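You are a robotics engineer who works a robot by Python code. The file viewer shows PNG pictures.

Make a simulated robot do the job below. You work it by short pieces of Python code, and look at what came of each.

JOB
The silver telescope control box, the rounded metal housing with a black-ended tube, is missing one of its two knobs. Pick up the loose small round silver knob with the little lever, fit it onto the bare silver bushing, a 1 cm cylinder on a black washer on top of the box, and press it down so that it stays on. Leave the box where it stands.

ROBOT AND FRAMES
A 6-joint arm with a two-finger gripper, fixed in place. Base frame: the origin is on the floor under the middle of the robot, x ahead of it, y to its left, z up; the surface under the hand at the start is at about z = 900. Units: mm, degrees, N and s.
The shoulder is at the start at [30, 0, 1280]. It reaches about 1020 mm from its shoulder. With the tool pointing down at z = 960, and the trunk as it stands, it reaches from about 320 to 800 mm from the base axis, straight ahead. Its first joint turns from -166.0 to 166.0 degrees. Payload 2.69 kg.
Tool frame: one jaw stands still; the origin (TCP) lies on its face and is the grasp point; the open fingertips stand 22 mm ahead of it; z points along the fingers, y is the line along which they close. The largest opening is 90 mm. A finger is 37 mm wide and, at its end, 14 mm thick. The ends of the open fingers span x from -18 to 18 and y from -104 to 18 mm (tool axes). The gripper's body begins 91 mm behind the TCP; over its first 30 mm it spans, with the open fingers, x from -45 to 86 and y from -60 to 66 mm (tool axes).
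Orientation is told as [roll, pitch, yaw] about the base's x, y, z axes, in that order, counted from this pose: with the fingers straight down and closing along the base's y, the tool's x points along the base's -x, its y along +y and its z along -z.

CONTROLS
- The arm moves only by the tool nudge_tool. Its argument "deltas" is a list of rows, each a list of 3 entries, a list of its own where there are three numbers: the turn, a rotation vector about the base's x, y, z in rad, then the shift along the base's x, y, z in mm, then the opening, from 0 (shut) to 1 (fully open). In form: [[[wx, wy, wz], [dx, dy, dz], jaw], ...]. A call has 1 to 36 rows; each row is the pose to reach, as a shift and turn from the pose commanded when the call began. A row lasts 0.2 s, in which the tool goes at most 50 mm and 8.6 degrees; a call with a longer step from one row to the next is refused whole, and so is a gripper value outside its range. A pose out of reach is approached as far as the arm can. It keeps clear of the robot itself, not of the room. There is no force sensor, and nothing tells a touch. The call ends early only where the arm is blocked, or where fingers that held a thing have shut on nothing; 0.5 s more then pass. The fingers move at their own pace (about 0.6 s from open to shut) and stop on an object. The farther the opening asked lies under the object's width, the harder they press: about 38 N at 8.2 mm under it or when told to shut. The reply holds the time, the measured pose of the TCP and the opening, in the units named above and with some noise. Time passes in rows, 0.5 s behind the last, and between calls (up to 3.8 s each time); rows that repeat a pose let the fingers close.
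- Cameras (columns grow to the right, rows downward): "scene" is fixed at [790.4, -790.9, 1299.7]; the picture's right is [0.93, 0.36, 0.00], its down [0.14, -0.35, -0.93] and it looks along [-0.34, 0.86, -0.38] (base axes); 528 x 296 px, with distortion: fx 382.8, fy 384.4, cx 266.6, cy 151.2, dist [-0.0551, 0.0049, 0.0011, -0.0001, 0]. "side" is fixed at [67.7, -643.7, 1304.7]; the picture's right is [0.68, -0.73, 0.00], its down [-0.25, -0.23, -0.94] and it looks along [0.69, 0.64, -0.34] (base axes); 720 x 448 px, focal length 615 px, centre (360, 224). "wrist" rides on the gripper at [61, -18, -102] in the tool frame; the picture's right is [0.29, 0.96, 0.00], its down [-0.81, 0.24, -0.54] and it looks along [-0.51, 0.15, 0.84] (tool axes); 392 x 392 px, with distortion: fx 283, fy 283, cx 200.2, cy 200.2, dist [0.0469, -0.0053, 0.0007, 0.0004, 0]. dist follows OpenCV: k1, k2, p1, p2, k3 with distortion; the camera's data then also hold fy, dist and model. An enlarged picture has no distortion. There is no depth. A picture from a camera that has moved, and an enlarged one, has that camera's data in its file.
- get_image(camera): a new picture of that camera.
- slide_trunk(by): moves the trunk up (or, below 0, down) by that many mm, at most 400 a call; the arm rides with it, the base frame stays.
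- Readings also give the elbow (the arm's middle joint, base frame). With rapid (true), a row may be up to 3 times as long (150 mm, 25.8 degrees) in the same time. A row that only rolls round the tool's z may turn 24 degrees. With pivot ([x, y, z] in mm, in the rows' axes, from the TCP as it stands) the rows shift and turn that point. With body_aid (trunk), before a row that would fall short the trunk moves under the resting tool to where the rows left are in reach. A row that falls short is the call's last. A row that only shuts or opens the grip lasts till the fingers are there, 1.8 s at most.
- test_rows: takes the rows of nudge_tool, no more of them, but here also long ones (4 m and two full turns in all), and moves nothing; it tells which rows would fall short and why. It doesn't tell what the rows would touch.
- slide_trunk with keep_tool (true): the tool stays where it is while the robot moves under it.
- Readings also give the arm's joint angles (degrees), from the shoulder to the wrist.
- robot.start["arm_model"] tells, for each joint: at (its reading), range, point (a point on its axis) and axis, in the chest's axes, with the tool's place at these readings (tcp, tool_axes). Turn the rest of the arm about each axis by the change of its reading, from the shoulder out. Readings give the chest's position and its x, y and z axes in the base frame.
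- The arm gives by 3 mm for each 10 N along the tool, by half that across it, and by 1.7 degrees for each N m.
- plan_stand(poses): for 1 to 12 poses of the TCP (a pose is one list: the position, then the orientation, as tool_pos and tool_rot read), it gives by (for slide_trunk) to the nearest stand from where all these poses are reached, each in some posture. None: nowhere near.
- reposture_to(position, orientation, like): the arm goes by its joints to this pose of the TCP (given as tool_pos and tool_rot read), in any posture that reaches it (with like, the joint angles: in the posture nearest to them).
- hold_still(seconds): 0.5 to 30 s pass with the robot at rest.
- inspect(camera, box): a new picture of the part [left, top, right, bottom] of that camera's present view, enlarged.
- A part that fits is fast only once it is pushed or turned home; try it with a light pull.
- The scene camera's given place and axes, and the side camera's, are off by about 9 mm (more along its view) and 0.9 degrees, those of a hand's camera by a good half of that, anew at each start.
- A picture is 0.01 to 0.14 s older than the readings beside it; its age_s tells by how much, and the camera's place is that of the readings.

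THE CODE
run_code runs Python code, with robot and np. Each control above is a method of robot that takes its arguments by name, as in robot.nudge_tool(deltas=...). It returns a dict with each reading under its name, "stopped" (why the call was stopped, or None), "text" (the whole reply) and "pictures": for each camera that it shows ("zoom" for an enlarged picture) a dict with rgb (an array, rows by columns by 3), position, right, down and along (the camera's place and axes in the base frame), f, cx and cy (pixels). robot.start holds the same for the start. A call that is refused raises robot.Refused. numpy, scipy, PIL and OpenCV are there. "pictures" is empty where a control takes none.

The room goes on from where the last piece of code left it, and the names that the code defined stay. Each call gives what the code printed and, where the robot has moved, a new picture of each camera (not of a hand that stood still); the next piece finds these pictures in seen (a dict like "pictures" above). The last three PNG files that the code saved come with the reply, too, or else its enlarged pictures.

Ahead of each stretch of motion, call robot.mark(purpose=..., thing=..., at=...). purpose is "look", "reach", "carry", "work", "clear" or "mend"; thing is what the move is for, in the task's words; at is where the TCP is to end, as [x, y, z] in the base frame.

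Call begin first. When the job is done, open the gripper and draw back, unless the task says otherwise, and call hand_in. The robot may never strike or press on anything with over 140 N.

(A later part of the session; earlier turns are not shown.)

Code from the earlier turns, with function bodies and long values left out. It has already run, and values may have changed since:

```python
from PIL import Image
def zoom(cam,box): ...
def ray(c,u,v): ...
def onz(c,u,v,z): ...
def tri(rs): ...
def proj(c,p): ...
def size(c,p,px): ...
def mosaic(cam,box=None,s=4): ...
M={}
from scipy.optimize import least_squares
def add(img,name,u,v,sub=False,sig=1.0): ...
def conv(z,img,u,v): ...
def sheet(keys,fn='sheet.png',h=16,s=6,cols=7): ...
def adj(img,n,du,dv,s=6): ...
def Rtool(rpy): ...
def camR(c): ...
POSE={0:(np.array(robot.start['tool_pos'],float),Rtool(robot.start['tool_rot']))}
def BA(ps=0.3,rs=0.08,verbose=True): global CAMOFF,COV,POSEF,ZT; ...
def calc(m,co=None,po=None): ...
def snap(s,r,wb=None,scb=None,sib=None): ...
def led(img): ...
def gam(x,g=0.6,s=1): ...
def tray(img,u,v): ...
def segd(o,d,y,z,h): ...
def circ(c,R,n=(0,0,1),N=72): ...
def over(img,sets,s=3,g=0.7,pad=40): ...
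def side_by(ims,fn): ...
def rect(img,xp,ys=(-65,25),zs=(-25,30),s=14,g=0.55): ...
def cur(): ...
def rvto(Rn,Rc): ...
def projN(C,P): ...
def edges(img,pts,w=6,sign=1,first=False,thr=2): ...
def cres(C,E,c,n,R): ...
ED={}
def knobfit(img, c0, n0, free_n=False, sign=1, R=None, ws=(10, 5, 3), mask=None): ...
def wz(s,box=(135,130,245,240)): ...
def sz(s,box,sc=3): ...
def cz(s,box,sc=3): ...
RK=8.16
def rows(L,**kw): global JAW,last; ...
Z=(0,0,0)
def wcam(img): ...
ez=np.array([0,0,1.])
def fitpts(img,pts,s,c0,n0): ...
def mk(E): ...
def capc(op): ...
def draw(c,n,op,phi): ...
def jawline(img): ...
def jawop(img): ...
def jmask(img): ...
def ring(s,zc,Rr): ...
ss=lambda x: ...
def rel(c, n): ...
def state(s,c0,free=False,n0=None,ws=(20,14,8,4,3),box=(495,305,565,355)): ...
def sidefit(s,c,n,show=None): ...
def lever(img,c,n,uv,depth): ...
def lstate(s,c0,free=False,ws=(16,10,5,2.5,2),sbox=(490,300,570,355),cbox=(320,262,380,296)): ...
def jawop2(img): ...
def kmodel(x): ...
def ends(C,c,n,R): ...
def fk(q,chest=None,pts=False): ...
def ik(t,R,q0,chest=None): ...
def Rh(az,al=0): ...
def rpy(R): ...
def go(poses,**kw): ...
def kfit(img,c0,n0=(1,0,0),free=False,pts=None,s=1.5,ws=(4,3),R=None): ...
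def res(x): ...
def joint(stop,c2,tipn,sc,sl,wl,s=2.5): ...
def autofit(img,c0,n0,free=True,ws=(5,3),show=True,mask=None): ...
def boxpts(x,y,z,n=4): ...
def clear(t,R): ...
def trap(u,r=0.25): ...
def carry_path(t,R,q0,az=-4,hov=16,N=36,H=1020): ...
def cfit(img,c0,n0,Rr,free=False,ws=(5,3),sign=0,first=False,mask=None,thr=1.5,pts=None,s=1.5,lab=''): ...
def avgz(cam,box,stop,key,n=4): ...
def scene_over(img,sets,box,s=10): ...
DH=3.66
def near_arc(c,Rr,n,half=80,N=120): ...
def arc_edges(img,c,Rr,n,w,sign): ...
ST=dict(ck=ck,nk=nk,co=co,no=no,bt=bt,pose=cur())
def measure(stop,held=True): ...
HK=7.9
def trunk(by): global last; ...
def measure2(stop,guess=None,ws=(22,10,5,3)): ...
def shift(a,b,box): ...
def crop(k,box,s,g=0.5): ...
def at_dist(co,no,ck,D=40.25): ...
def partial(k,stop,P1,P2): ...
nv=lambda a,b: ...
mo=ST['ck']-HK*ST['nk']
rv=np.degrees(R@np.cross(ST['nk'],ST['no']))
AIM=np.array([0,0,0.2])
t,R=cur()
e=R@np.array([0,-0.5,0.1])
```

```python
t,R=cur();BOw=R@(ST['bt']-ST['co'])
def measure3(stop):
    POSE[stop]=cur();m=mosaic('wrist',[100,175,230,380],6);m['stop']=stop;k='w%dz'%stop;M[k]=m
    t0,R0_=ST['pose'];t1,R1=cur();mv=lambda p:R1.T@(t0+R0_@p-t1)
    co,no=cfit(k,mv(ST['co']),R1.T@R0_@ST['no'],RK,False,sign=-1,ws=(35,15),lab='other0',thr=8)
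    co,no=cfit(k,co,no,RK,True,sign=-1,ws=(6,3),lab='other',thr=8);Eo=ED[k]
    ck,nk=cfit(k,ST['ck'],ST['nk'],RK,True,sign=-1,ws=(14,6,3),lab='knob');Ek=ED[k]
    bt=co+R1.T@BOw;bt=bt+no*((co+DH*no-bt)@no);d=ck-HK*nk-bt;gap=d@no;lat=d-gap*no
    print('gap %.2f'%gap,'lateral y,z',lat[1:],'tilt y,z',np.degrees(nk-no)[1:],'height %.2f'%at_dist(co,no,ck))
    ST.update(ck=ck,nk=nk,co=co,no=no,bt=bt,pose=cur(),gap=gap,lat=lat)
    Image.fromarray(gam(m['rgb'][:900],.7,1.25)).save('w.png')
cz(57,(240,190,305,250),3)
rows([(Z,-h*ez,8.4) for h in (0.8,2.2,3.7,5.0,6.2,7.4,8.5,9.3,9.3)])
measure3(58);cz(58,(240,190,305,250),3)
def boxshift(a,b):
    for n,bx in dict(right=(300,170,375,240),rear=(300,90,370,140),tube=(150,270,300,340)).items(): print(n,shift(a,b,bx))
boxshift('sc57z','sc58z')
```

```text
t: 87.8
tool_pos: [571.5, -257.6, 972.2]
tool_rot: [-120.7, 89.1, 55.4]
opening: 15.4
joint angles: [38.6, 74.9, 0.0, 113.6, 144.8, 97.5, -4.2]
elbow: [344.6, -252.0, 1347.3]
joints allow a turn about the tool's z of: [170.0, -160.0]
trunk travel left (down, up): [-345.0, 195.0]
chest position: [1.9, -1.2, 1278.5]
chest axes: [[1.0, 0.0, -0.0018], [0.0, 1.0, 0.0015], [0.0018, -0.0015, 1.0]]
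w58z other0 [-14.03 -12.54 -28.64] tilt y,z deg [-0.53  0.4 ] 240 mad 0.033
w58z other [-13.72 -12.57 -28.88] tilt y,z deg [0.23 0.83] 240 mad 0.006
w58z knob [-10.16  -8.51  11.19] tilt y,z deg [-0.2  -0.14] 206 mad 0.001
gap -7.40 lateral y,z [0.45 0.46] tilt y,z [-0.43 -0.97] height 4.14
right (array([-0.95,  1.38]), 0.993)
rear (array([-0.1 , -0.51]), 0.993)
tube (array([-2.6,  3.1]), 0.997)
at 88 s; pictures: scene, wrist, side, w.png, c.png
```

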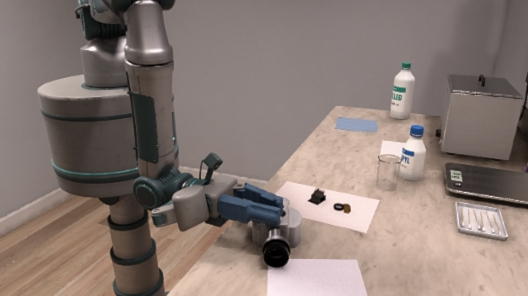

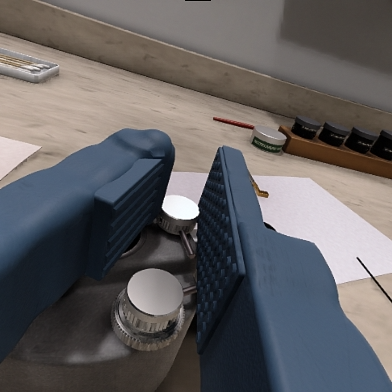

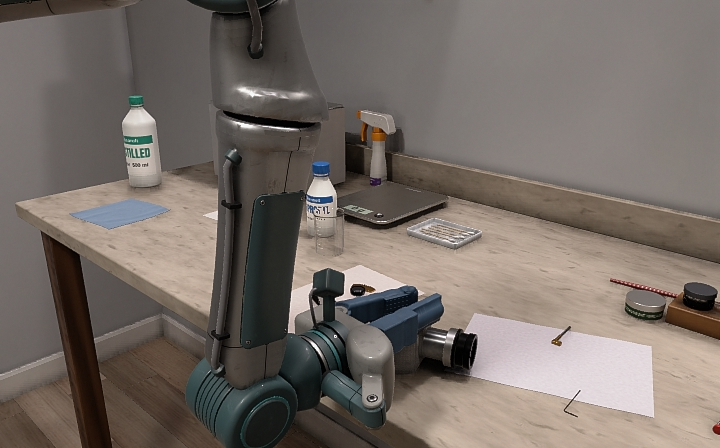

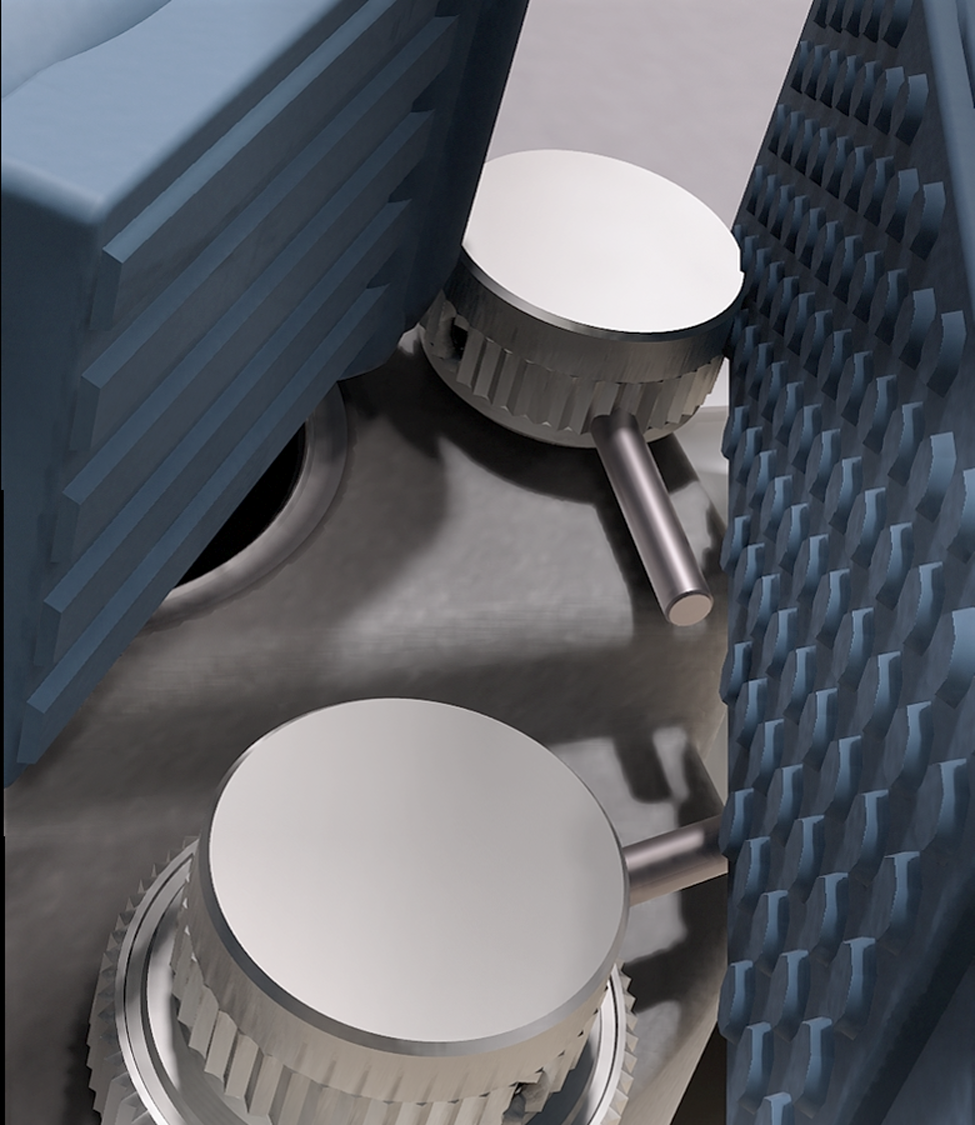

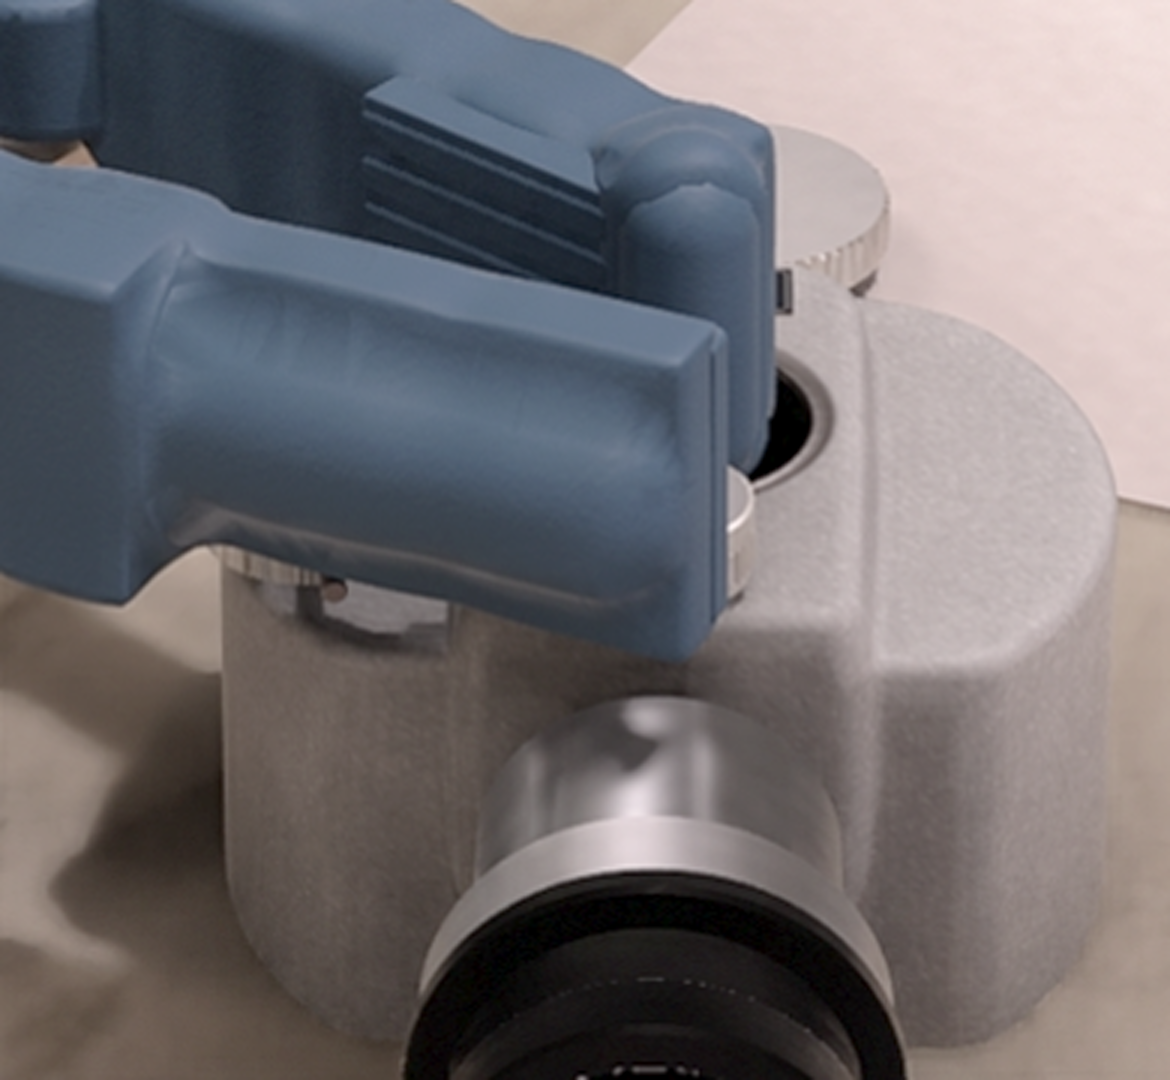

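```python
rows([(Z,-h*ez,8.4) for h in (1,2,3,3)])
measure3(59);cz(59,(240,190,305,250),3);boxshift('sc57z','sc59z')
```

```text
t: 88.7
tool_pos: [571.3, -257.3, 971.9]
tool_rot: [-136.2, 88.9, 40.0]
opening: 15.4
joint angles: [38.6, 75.2, 0.0, 113.2, 144.9, 97.8, -4.1]
elbow: [344.7, -251.9, 1342.4]
joints allow a turn about the tool's z of: [170.0, -160.0]
trunk travel left (down, up): [-345.0, 195.0]
chest position: [1.6, -1.3, 1279.5]
chest axes: [[1.0, 0.0, -0.0009], [0.0, 1.0, 0.0012], [0.0009, -0.0012, 1.0]]
w59z other0 [-13.32 -12.59 -28.94] tilt y,z deg [0.24 1.17] 240 mad 0.017
w59z other [-13.4  -12.58 -28.87] tilt y,z deg [-0.16  1.09] 240 mad 0.007
w59z knob [-10.13  -8.51  11.17] tilt y,z deg [-0.06 -0.11] 206 mad 0.001
gap -7.53 lateral y,z [0.33 0.46] tilt y,z [ 0.09 -1.21] height 3.98
right (array([-0.91,  1.02]), 0.994)
rear (array([-0.09, -0.  ]), 0.994)
tube (array([-2.5 ,  1.82]), 0.997)
at 89 s; pictures: scene, wrist, side, w.png, c.png
```

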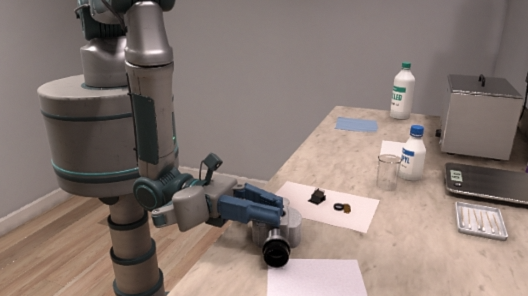

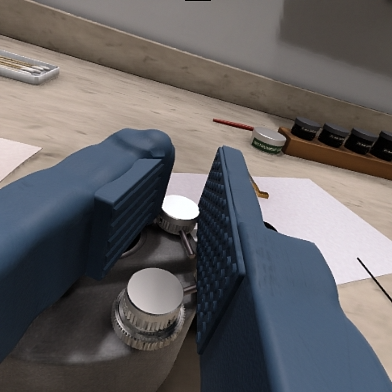

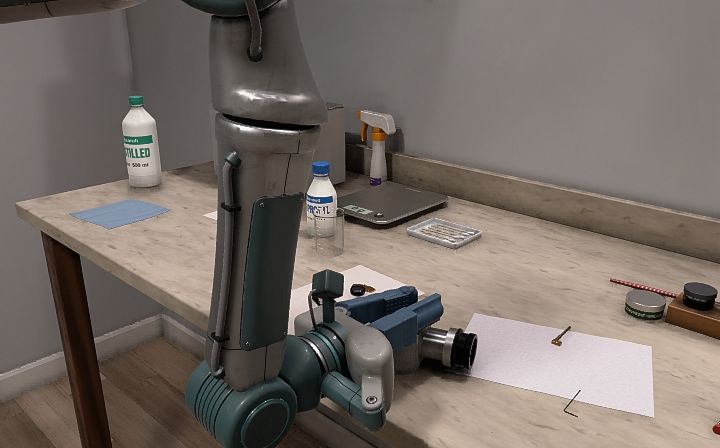

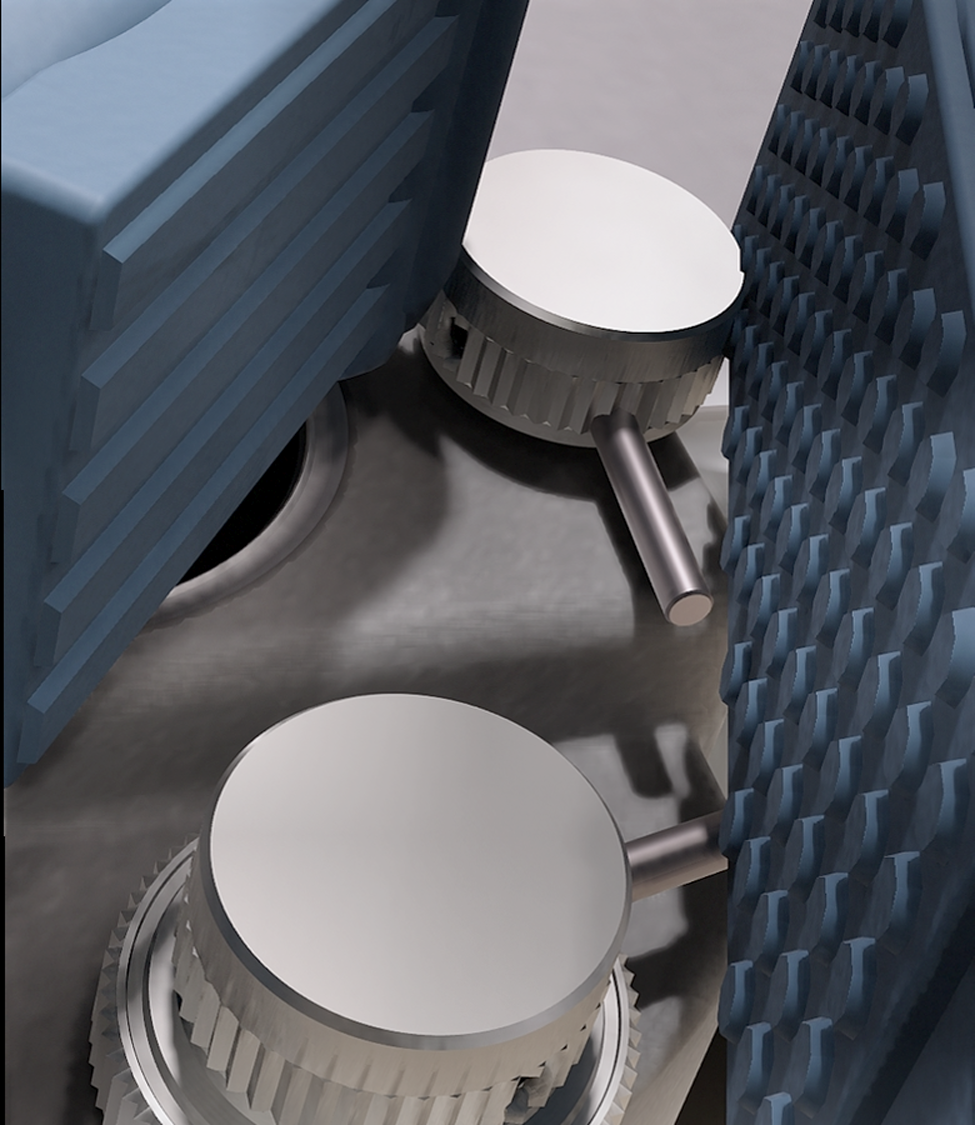

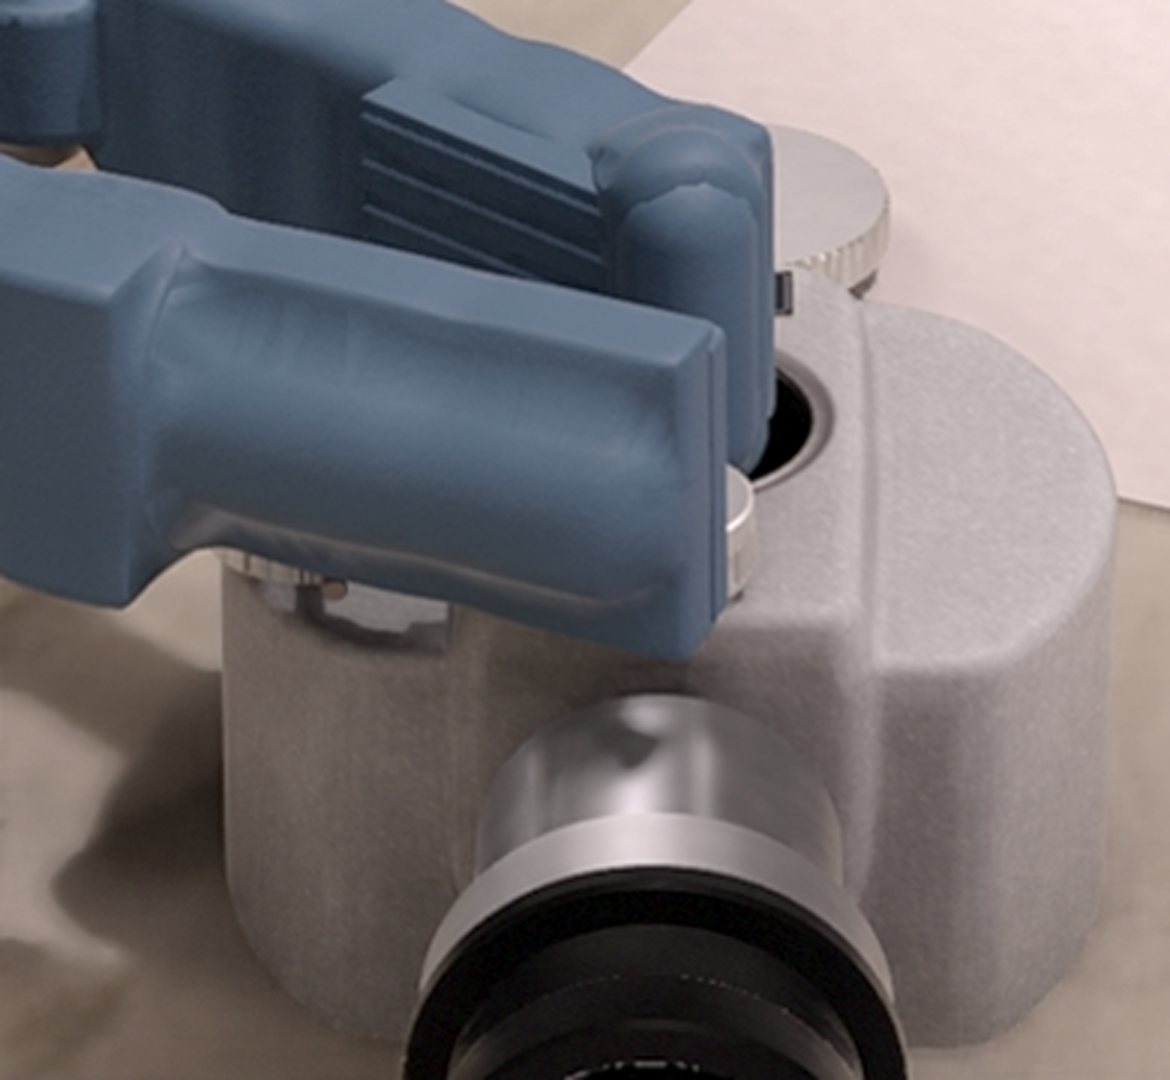

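```python
rows([(Z,h*ez,8.4) for h in (1.2,3,4.7,5.9,6.5)])
measure3(60);cz(60,(240,190,305,250),3);boxshift('sc57z','sc60z')
```

```text
t: 89.8
tool_pos: [572.0, -257.2, 972.9]
tool_rot: [-94.9, 89.3, 81.1]
opening: 15.4
joint angles: [38.5, 74.5, 0.0, 114.1, 145.0, 97.3, -4.3]
elbow: [345.6, -250.4, 1351.9]
joints allow a turn about the tool's z of: [170.0, -160.0]
trunk travel left (down, up): [-345.0, 195.0]
chest position: [4.2, -3.0, 1278.8]
chest axes: [[1.0, 0.0, -0.0025], [0.0, 1.0, 0.0019], [0.0025, -0.0019, 1.0]]
w60z other0 [-14.29 -12.5  -29.07] tilt y,z deg [-0.09  0.36] 240 mad 0.015
w60z other [-14.47 -12.49 -28.94] tilt y,z deg [-0.42  0.09] 240 mad 0.005
w60z knob [-10.09  -8.51  11.17] tilt y,z deg [ 0.15 -0.1 ] 206 mad 0.007
gap -7.15 lateral y,z [0.31 0.41] tilt y,z [ 0.58 -0.2 ] height 4.44
right (array([-0.64,  0.56]), 0.996)
rear (array([-0.01,  0.48]), 0.996)
tube (array([-2.04,  0.29]), 0.998)
at 90 s; pictures: scene, wrist, side, w.png, c.png
```

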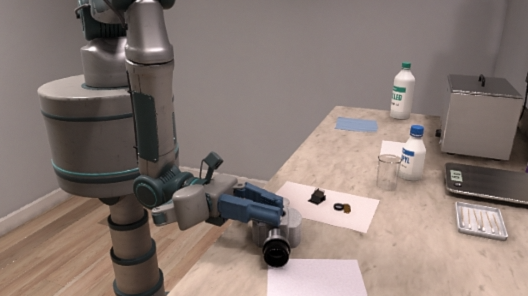

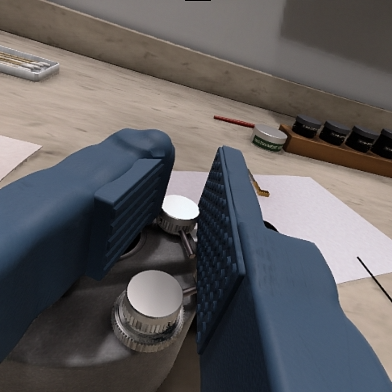

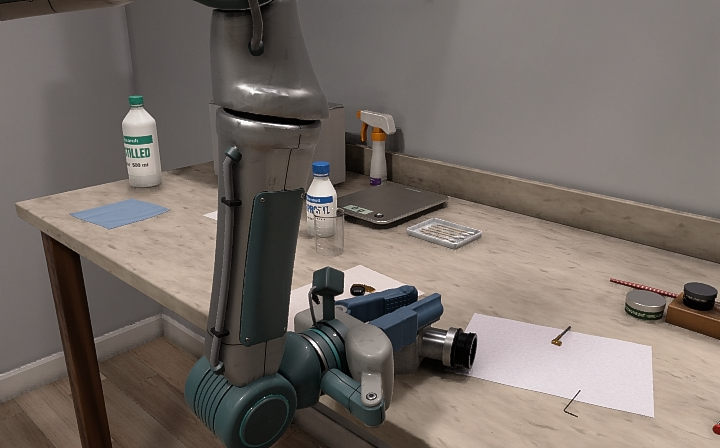

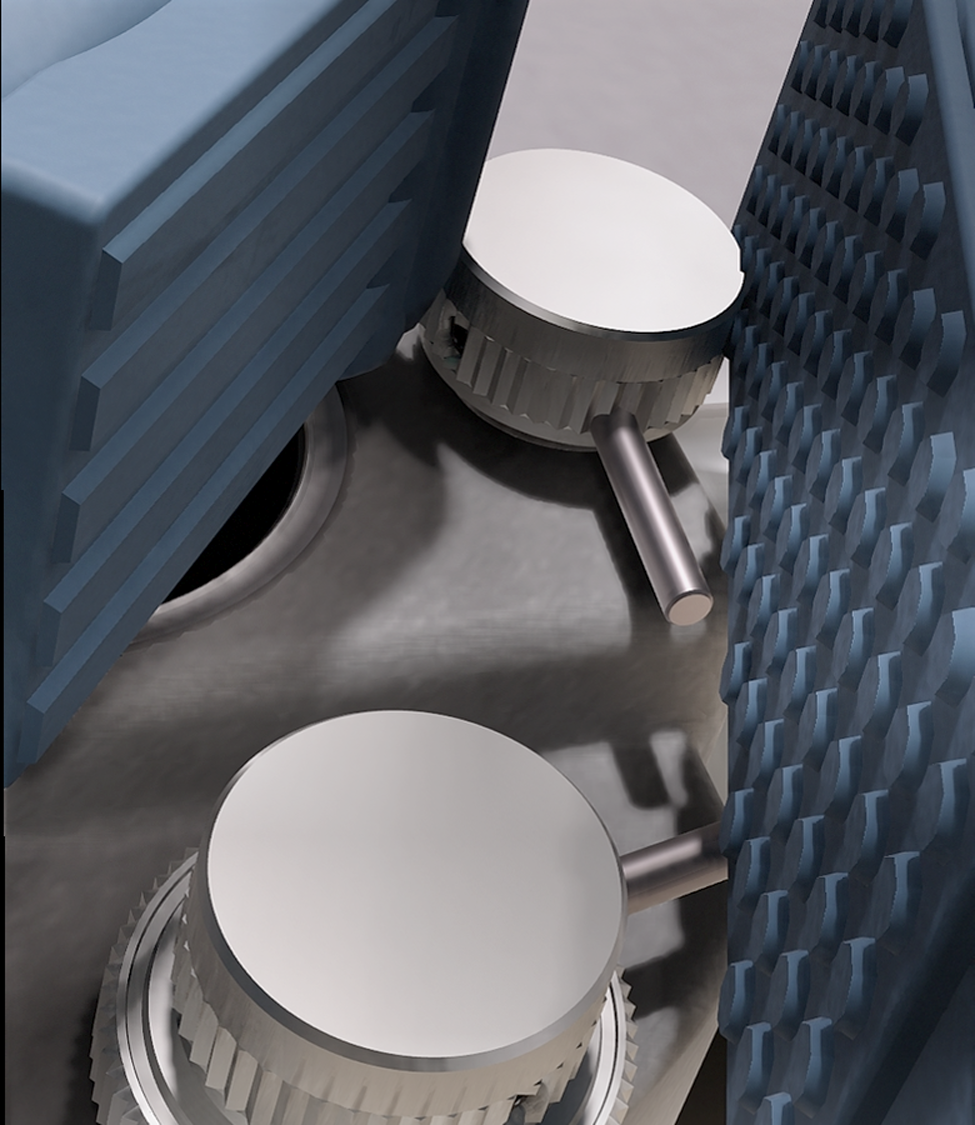

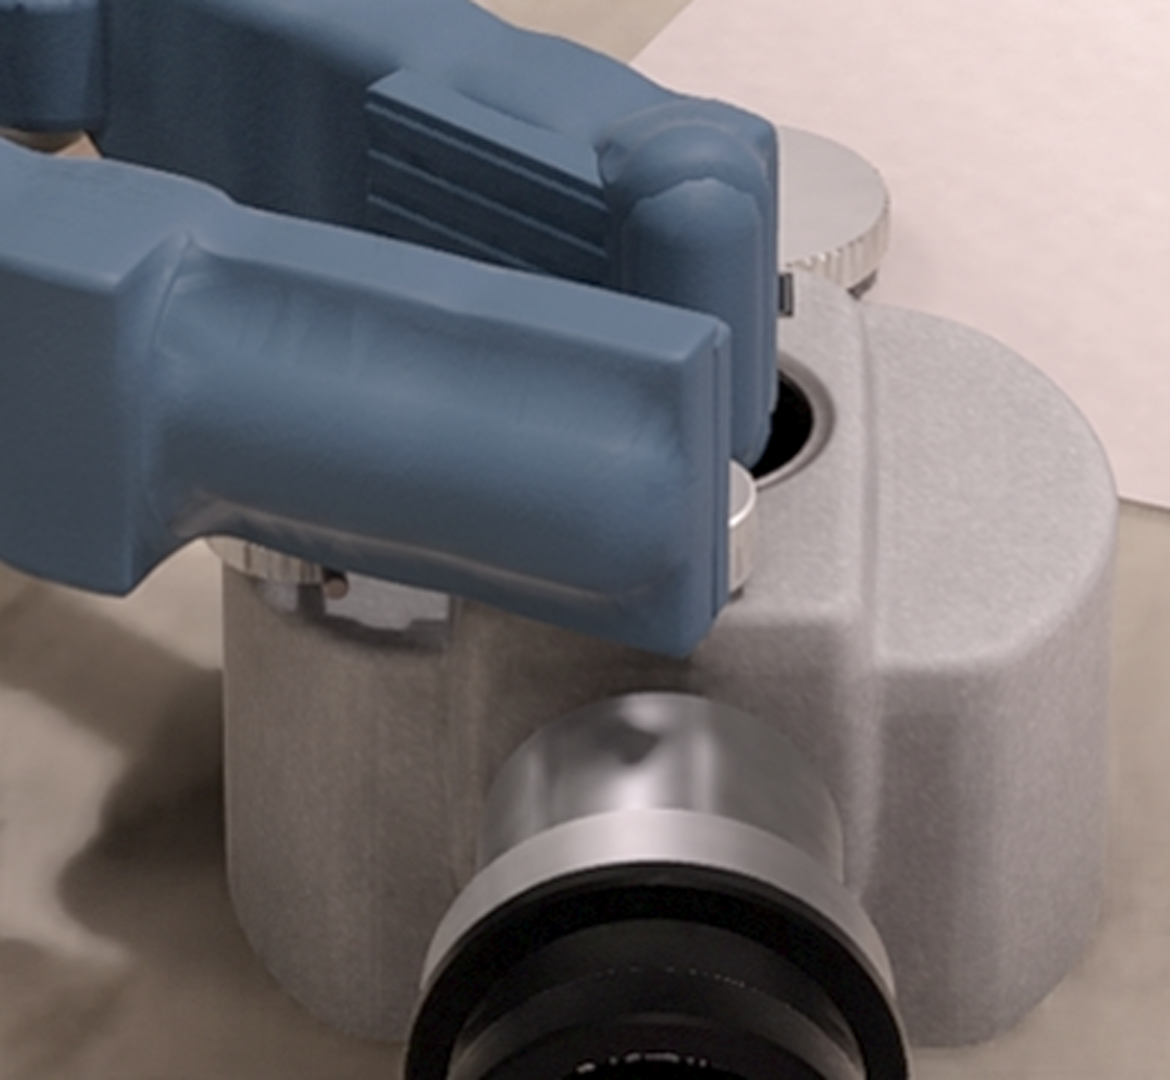

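```python
t,R=cur()
robot.mark(purpose="work",thing="small round silver knob, light pull to check it",at=[float(a) for a in t+1.0*ez])
rows([(Z,h*ez,8.4) for h in (0.6,1.1,1.5)])
measure3(61);cz(61,(240,190,305,250),3);boxshift('sc60z','sc61z');print('finger',shift('sc60z','sc61z',(200,95,250,140)))
```

```text
t: 90.5
tool_pos: [570.2, -256.8, 972.2]
tool_rot: [-89.2, 89.2, 86.9]
opening: 15.4
joint angles: [38.5, 74.4, 0.0, 114.3, 145.0, 97.4, -4.4]
elbow: [345.6, -250.4, 1351.9]
joints allow a turn about the tool's z of: [170.0, -160.0]
trunk travel left (down, up): [-345.0, 195.0]
chest position: [3.2, -1.7, 1279.2]
chest axes: [[1.0, 0.0, -0.003], [0.0, 1.0, 0.0019], [0.003, -0.0019, 1.0]]
w61z other0 [-14.74 -12.56 -28.8 ] tilt y,z deg [-0.53  0.02] 240 mad 0.004
w61z other [-14.74 -12.56 -28.8 ] tilt y,z deg [-0.42  0.02] 240 mad 0.005
w61z knob [-10.09  -8.51  11.17] tilt y,z deg [ 0.15 -0.1 ] 206 mad 0.001
gap -6.93 lateral y,z [0.32 0.27] tilt y,z [ 0.58 -0.12] height 4.57
right (array([-0.82, -1.43]), 0.995)
rear (array([-0.56, -1.09]), 0.997)
tube (array([-0.96, -1.6 ]), 0.998)
finger (array([-1.24, -2.15]), 0.997)
at 91 s; pictures: scene, wrist, side, w.png, c.png
```

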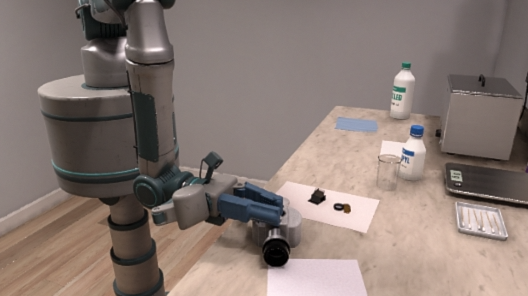

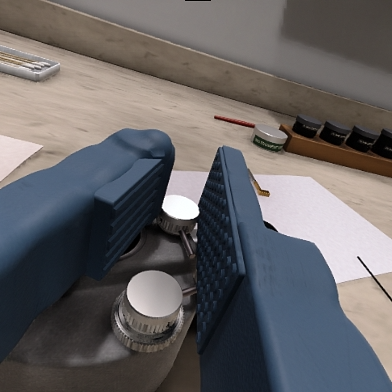

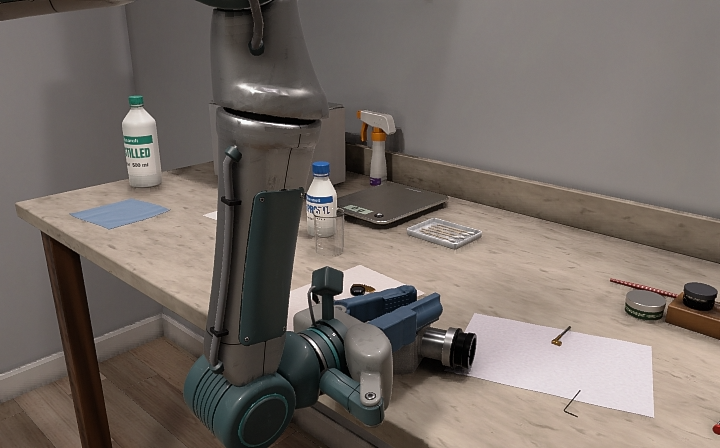

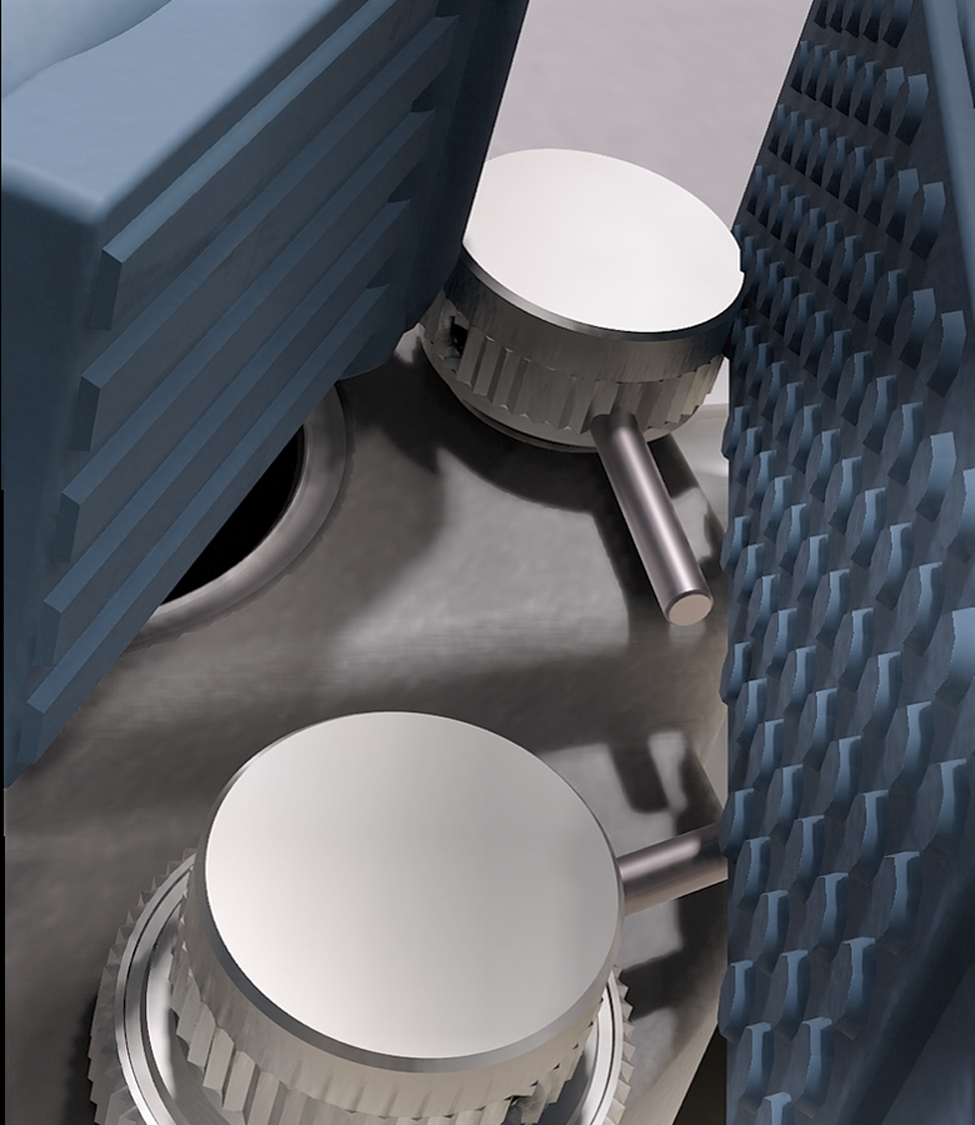

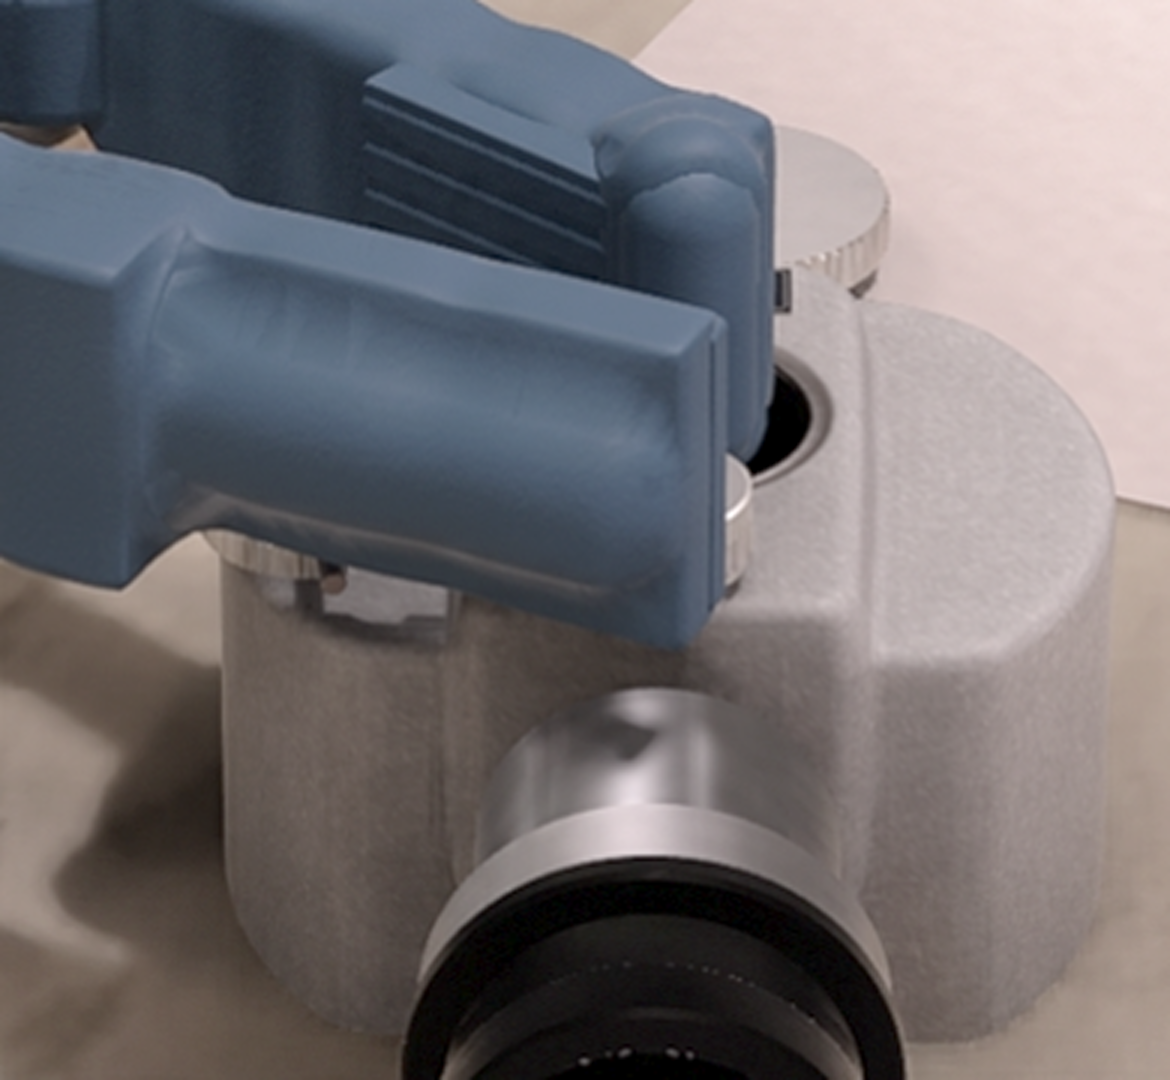

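```python
sz(61,(375,285,460,365),2)
m=mosaic('scene',[240,195,305,250],6);m['stop']=61;M['sc61y']=m
def disp(stop,ksc):
    a=shift('si47z','si%dz'%stop,(410,235,500,470));b=shift('sc47z',ksc,(150,235,300,300));print(a,b)
    p0=np.array([596,-285,940.]);C1=calc(M['si47z']);C2=calc(M['sc47z'])
    so=least_squares(lambda d:np.r_[proj(C1,p0+d)-proj(C1,p0)-a[0],proj(C2,p0+d)-proj(C2,p0)-b[0]],[0,0,0]);print('collar moved by',so.x,so.fun)
disp(61,'sc61y')
```

```text
(array([-5.8 ,  4.83]), 0.99) (array([-8.18, -0.69]), 0.993)
collar moved by [-2.25 -0.28 -0.05] [ 0.11  0.28  0.15 -0.4 ]
at 91 s; pictures: s.png
```

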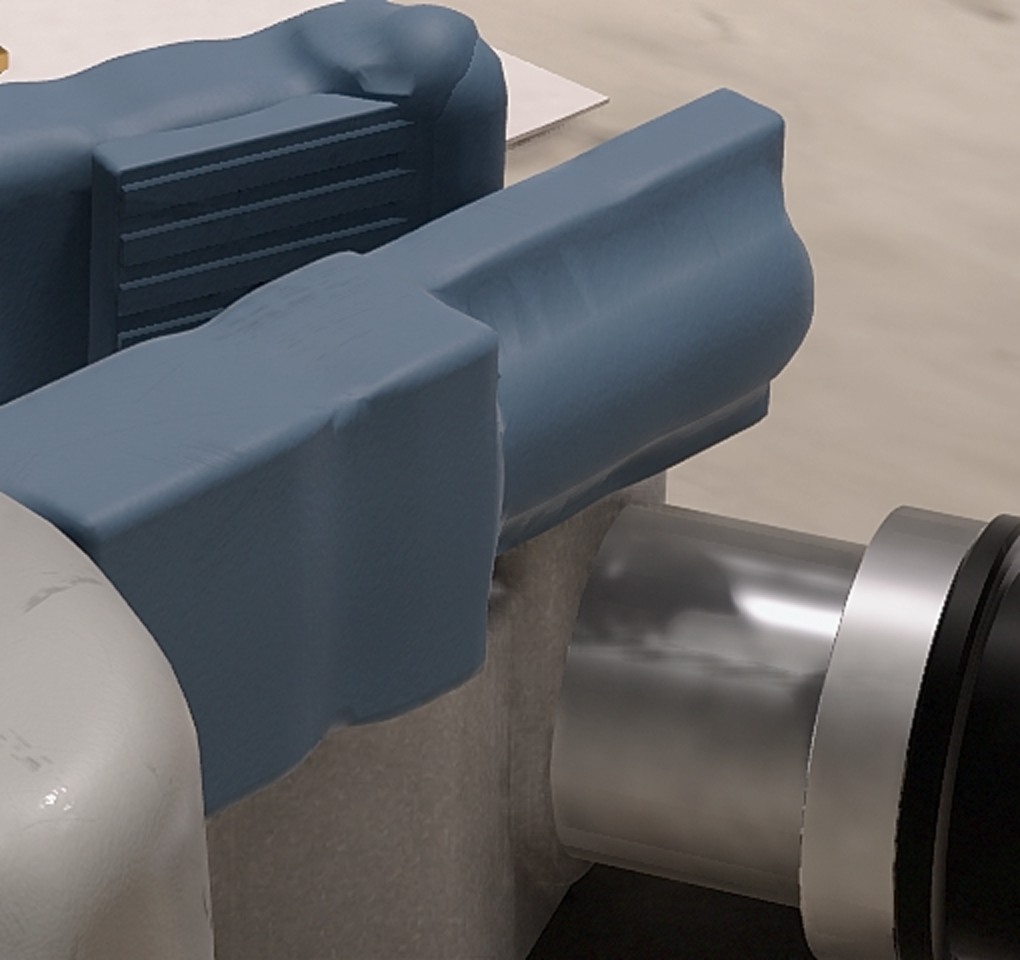

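```python
rows([(Z,h*ez,8.4) for h in (0.35,0.7)])
def chk(s,ref):
    measure3(s);sz(s,(375,285,460,365),2);cz(s,(240,190,305,250),3);boxshift('sc%dz'%ref,'sc%dz'%s);print('finger',shift('sc%dz'%ref,'sc%dz'%s,(200,95,250,140)))
    m=mosaic('scene',[240,195,305,250],6);m['stop']=s;M['sc%dy'%s]=m;disp(s,'sc%dy'%s)
chk(62,61)
```

```text
t: 91.1
tool_pos: [570.2, -257.4, 973.7]
tool_rot: [-89.4, 89.3, 86.7]
opening: 15.4
joint angles: [38.5, 74.2, 0.0, 114.4, 145.0, 97.3, -4.4]
elbow: [343.8, -249.4, 1351.2]
joints allow a turn about the tool's z of: [170.0, -160.0]
trunk travel left (down, up): [-345.0, 195.0]
chest position: [3.1, -1.6, 1279.3]
chest axes: [[1.0, 0.0, -0.0029], [0.0, 1.0, 0.0018], [0.0029, -0.0018, 1.0]]
w62z other0 [-16.14 -12.53 -29.09] tilt y,z deg [-0.32  0.02] 235 mad 0.006
w62z other [-16.15 -12.53 -29.08] tilt y,z deg [-0.4   0.02] 234 mad 0.005
w62z knob [-10.11  -8.51  11.19] tilt y,z deg [ 0.16 -0.11] 206 mad 0.006
gap -5.53 lateral y,z [0.29 0.57] tilt y,z [ 0.56 -0.13] height 6.18
right (array([ 0.33, -0.21]), 0.999)
rear (array([ 0.1 , -0.24]), 0.998)
tube (array([ 0.74, -0.12]), 0.999)
finger (array([ 1.49, -4.49]), 0.993)
(array([-5.56,  4.25]), 0.991) (array([-7.45, -0.81]), 0.993)
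collar moved by [-2.07 -0.2  -0.02] [ 0.1   0.25  0.14 -0.37]
at 91 s; pictures: scene, wrist, side, w.png, s.png, c.png
```

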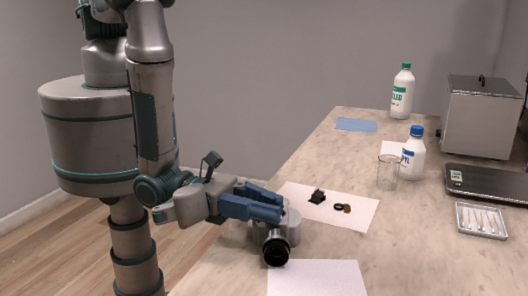

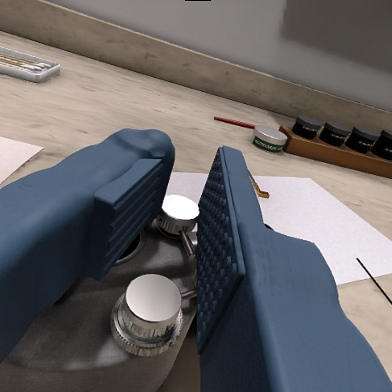

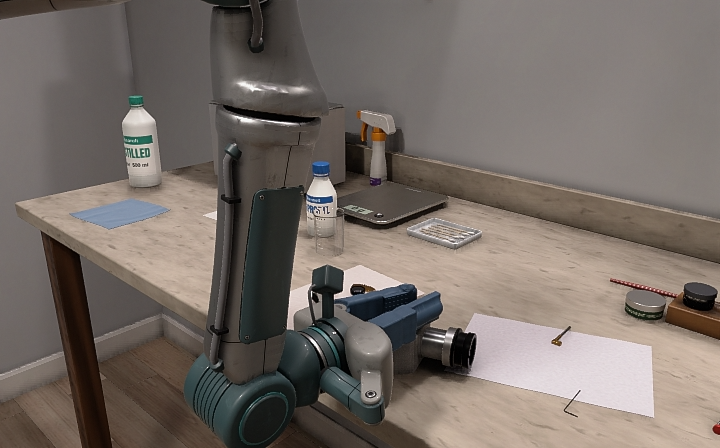

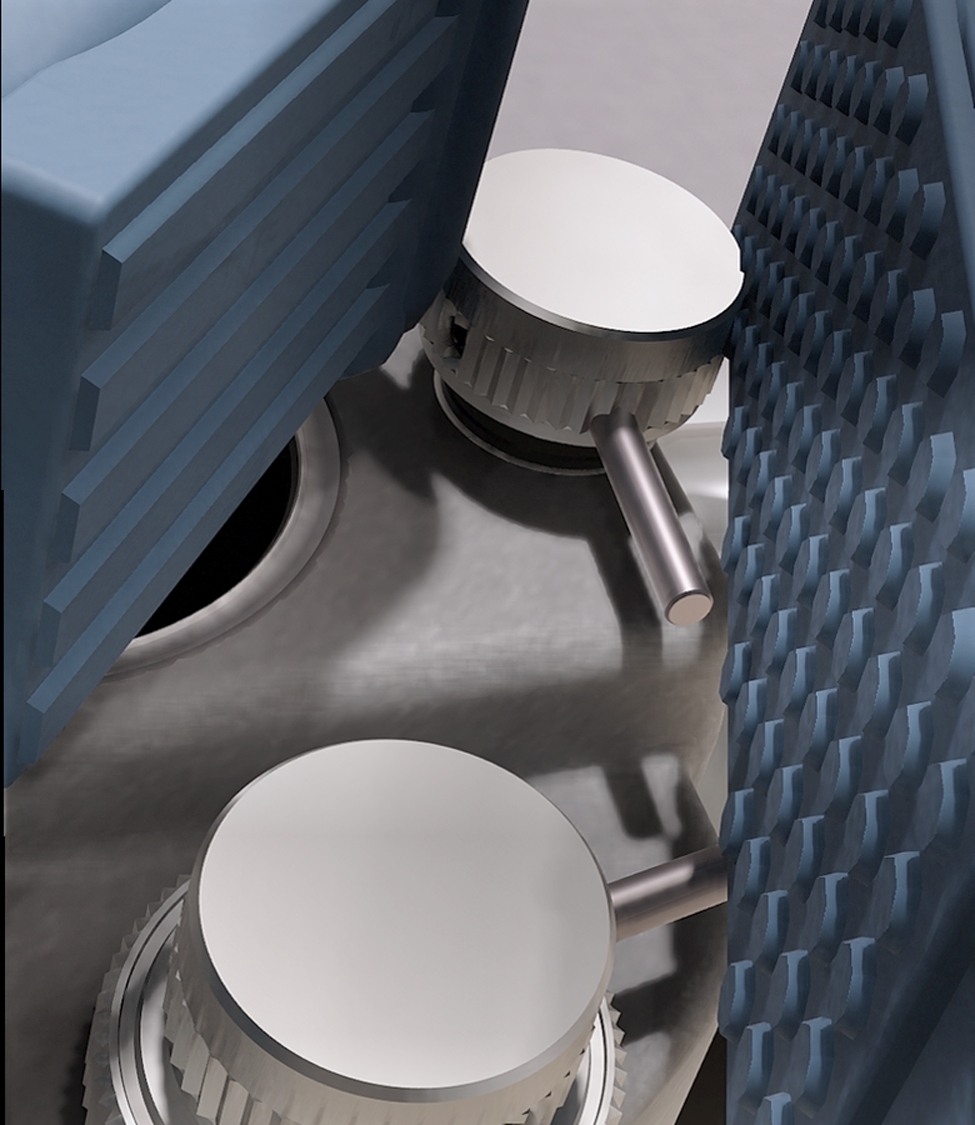

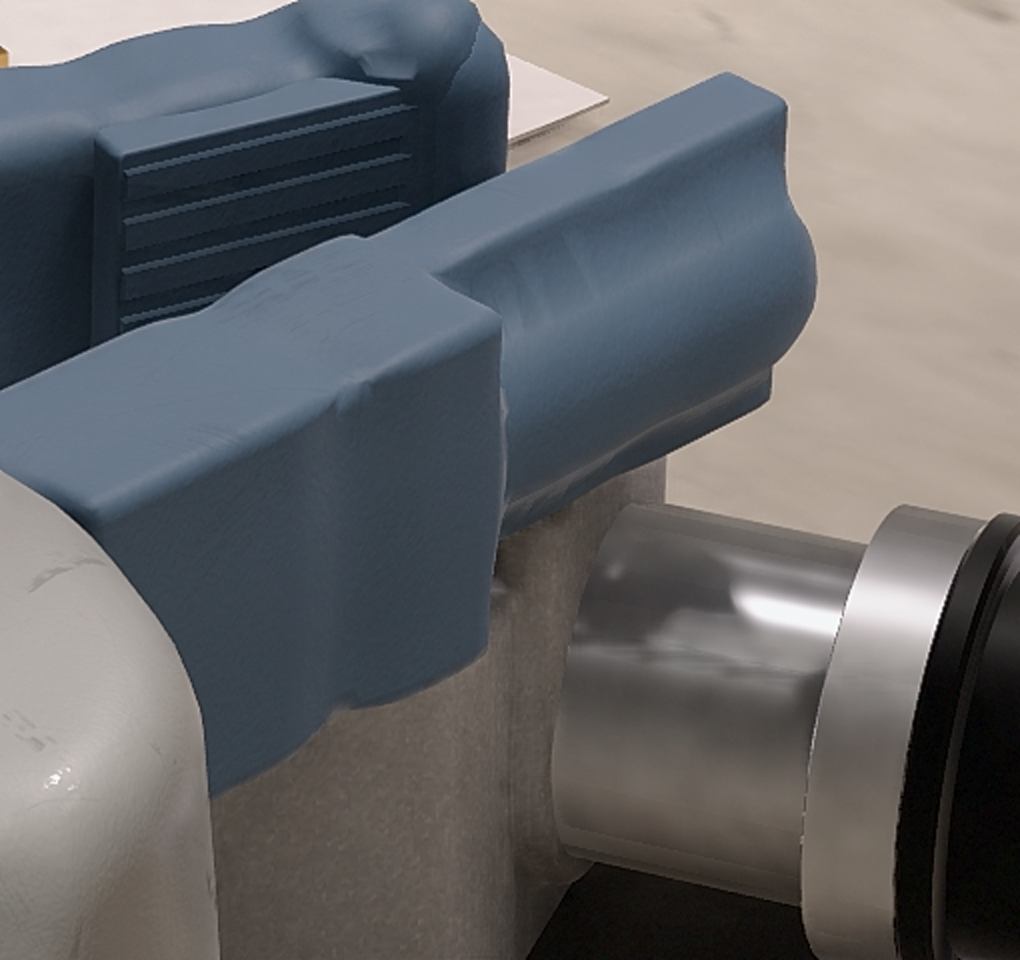

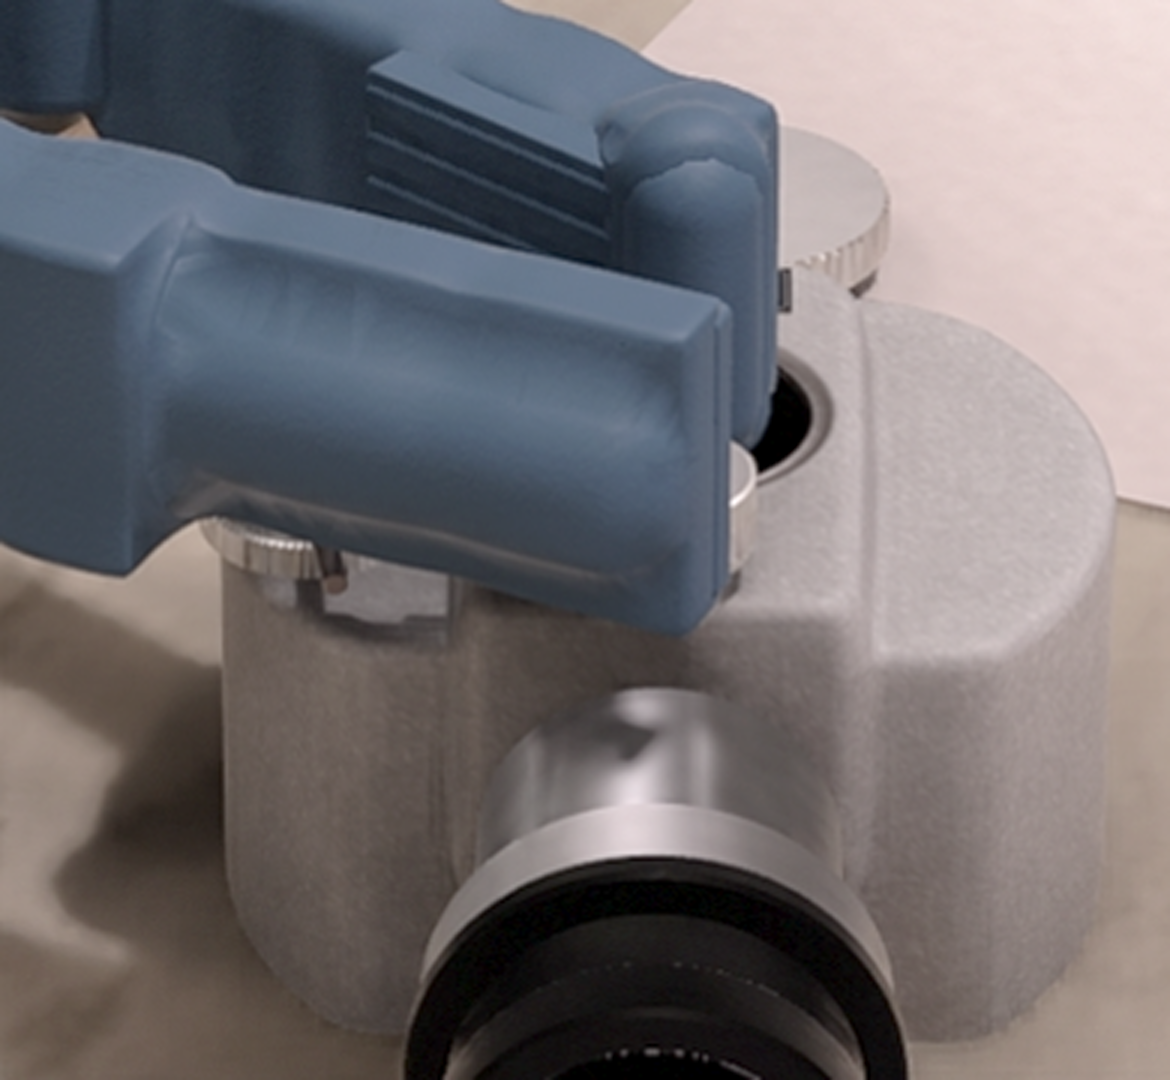

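```python
t,R=cur()
robot.mark(purpose="work",thing="small round silver knob, lift it clear and press it home again",at=[float(a) for a in t-1.5*ez])
e=R@np.array([0,0,-0.3])
rows([(Z,e*s+h*ez,8.4) for s,h in ((.3,1.2),(.6,3.3),(1,6.2),(1,9.7),(1,13.2),(1,15.5),(1,15.7),(1,13.7),(1,10.5),(1,8.4),(1,7.6))])
measure(63)
```

```text
t: 93.6
tool_pos: [569.7, -257.2, 981.4]
tool_rot: [-93.6, 89.4, 82.8]
opening: 15.4
joint angles: [38.7, 73.2, 0.0, 115.3, 144.8, 97.2, -4.3]
elbow: [341.4, -251.9, 1355.4]
joints allow a turn about the tool's z of: [170.0, -160.0]
trunk travel left (down, up): [-345.0, 195.0]
chest position: [3.1, -1.6, 1279.2]
chest axes: [[1.0, 0.0, -0.0029], [0.0, 1.0, 0.0019], [0.0029, -0.0019, 1.0]]
w63z knob [-10.09  -8.52  11.16] tilt y,z deg [ 0.18 -0.1 ] 206 mad 0.008
w63z other0 [-23.53 -13.13 -28.26] tilt y,z deg [-0.3   0.07] 240 mad 0.011
w63z other [-23.58 -13.13 -28.22] tilt y,z deg [-0.53  0.01] 240 mad 0.005
bush [-19.89  -9.27  11.53] 125 dist err -0.06 | gap 1.90 lateral y,z [ 0.75 -0.35] tilt y,z [ 0.71 -0.11]
at 94 s; pictures: scene, wrist, side, w.png
```

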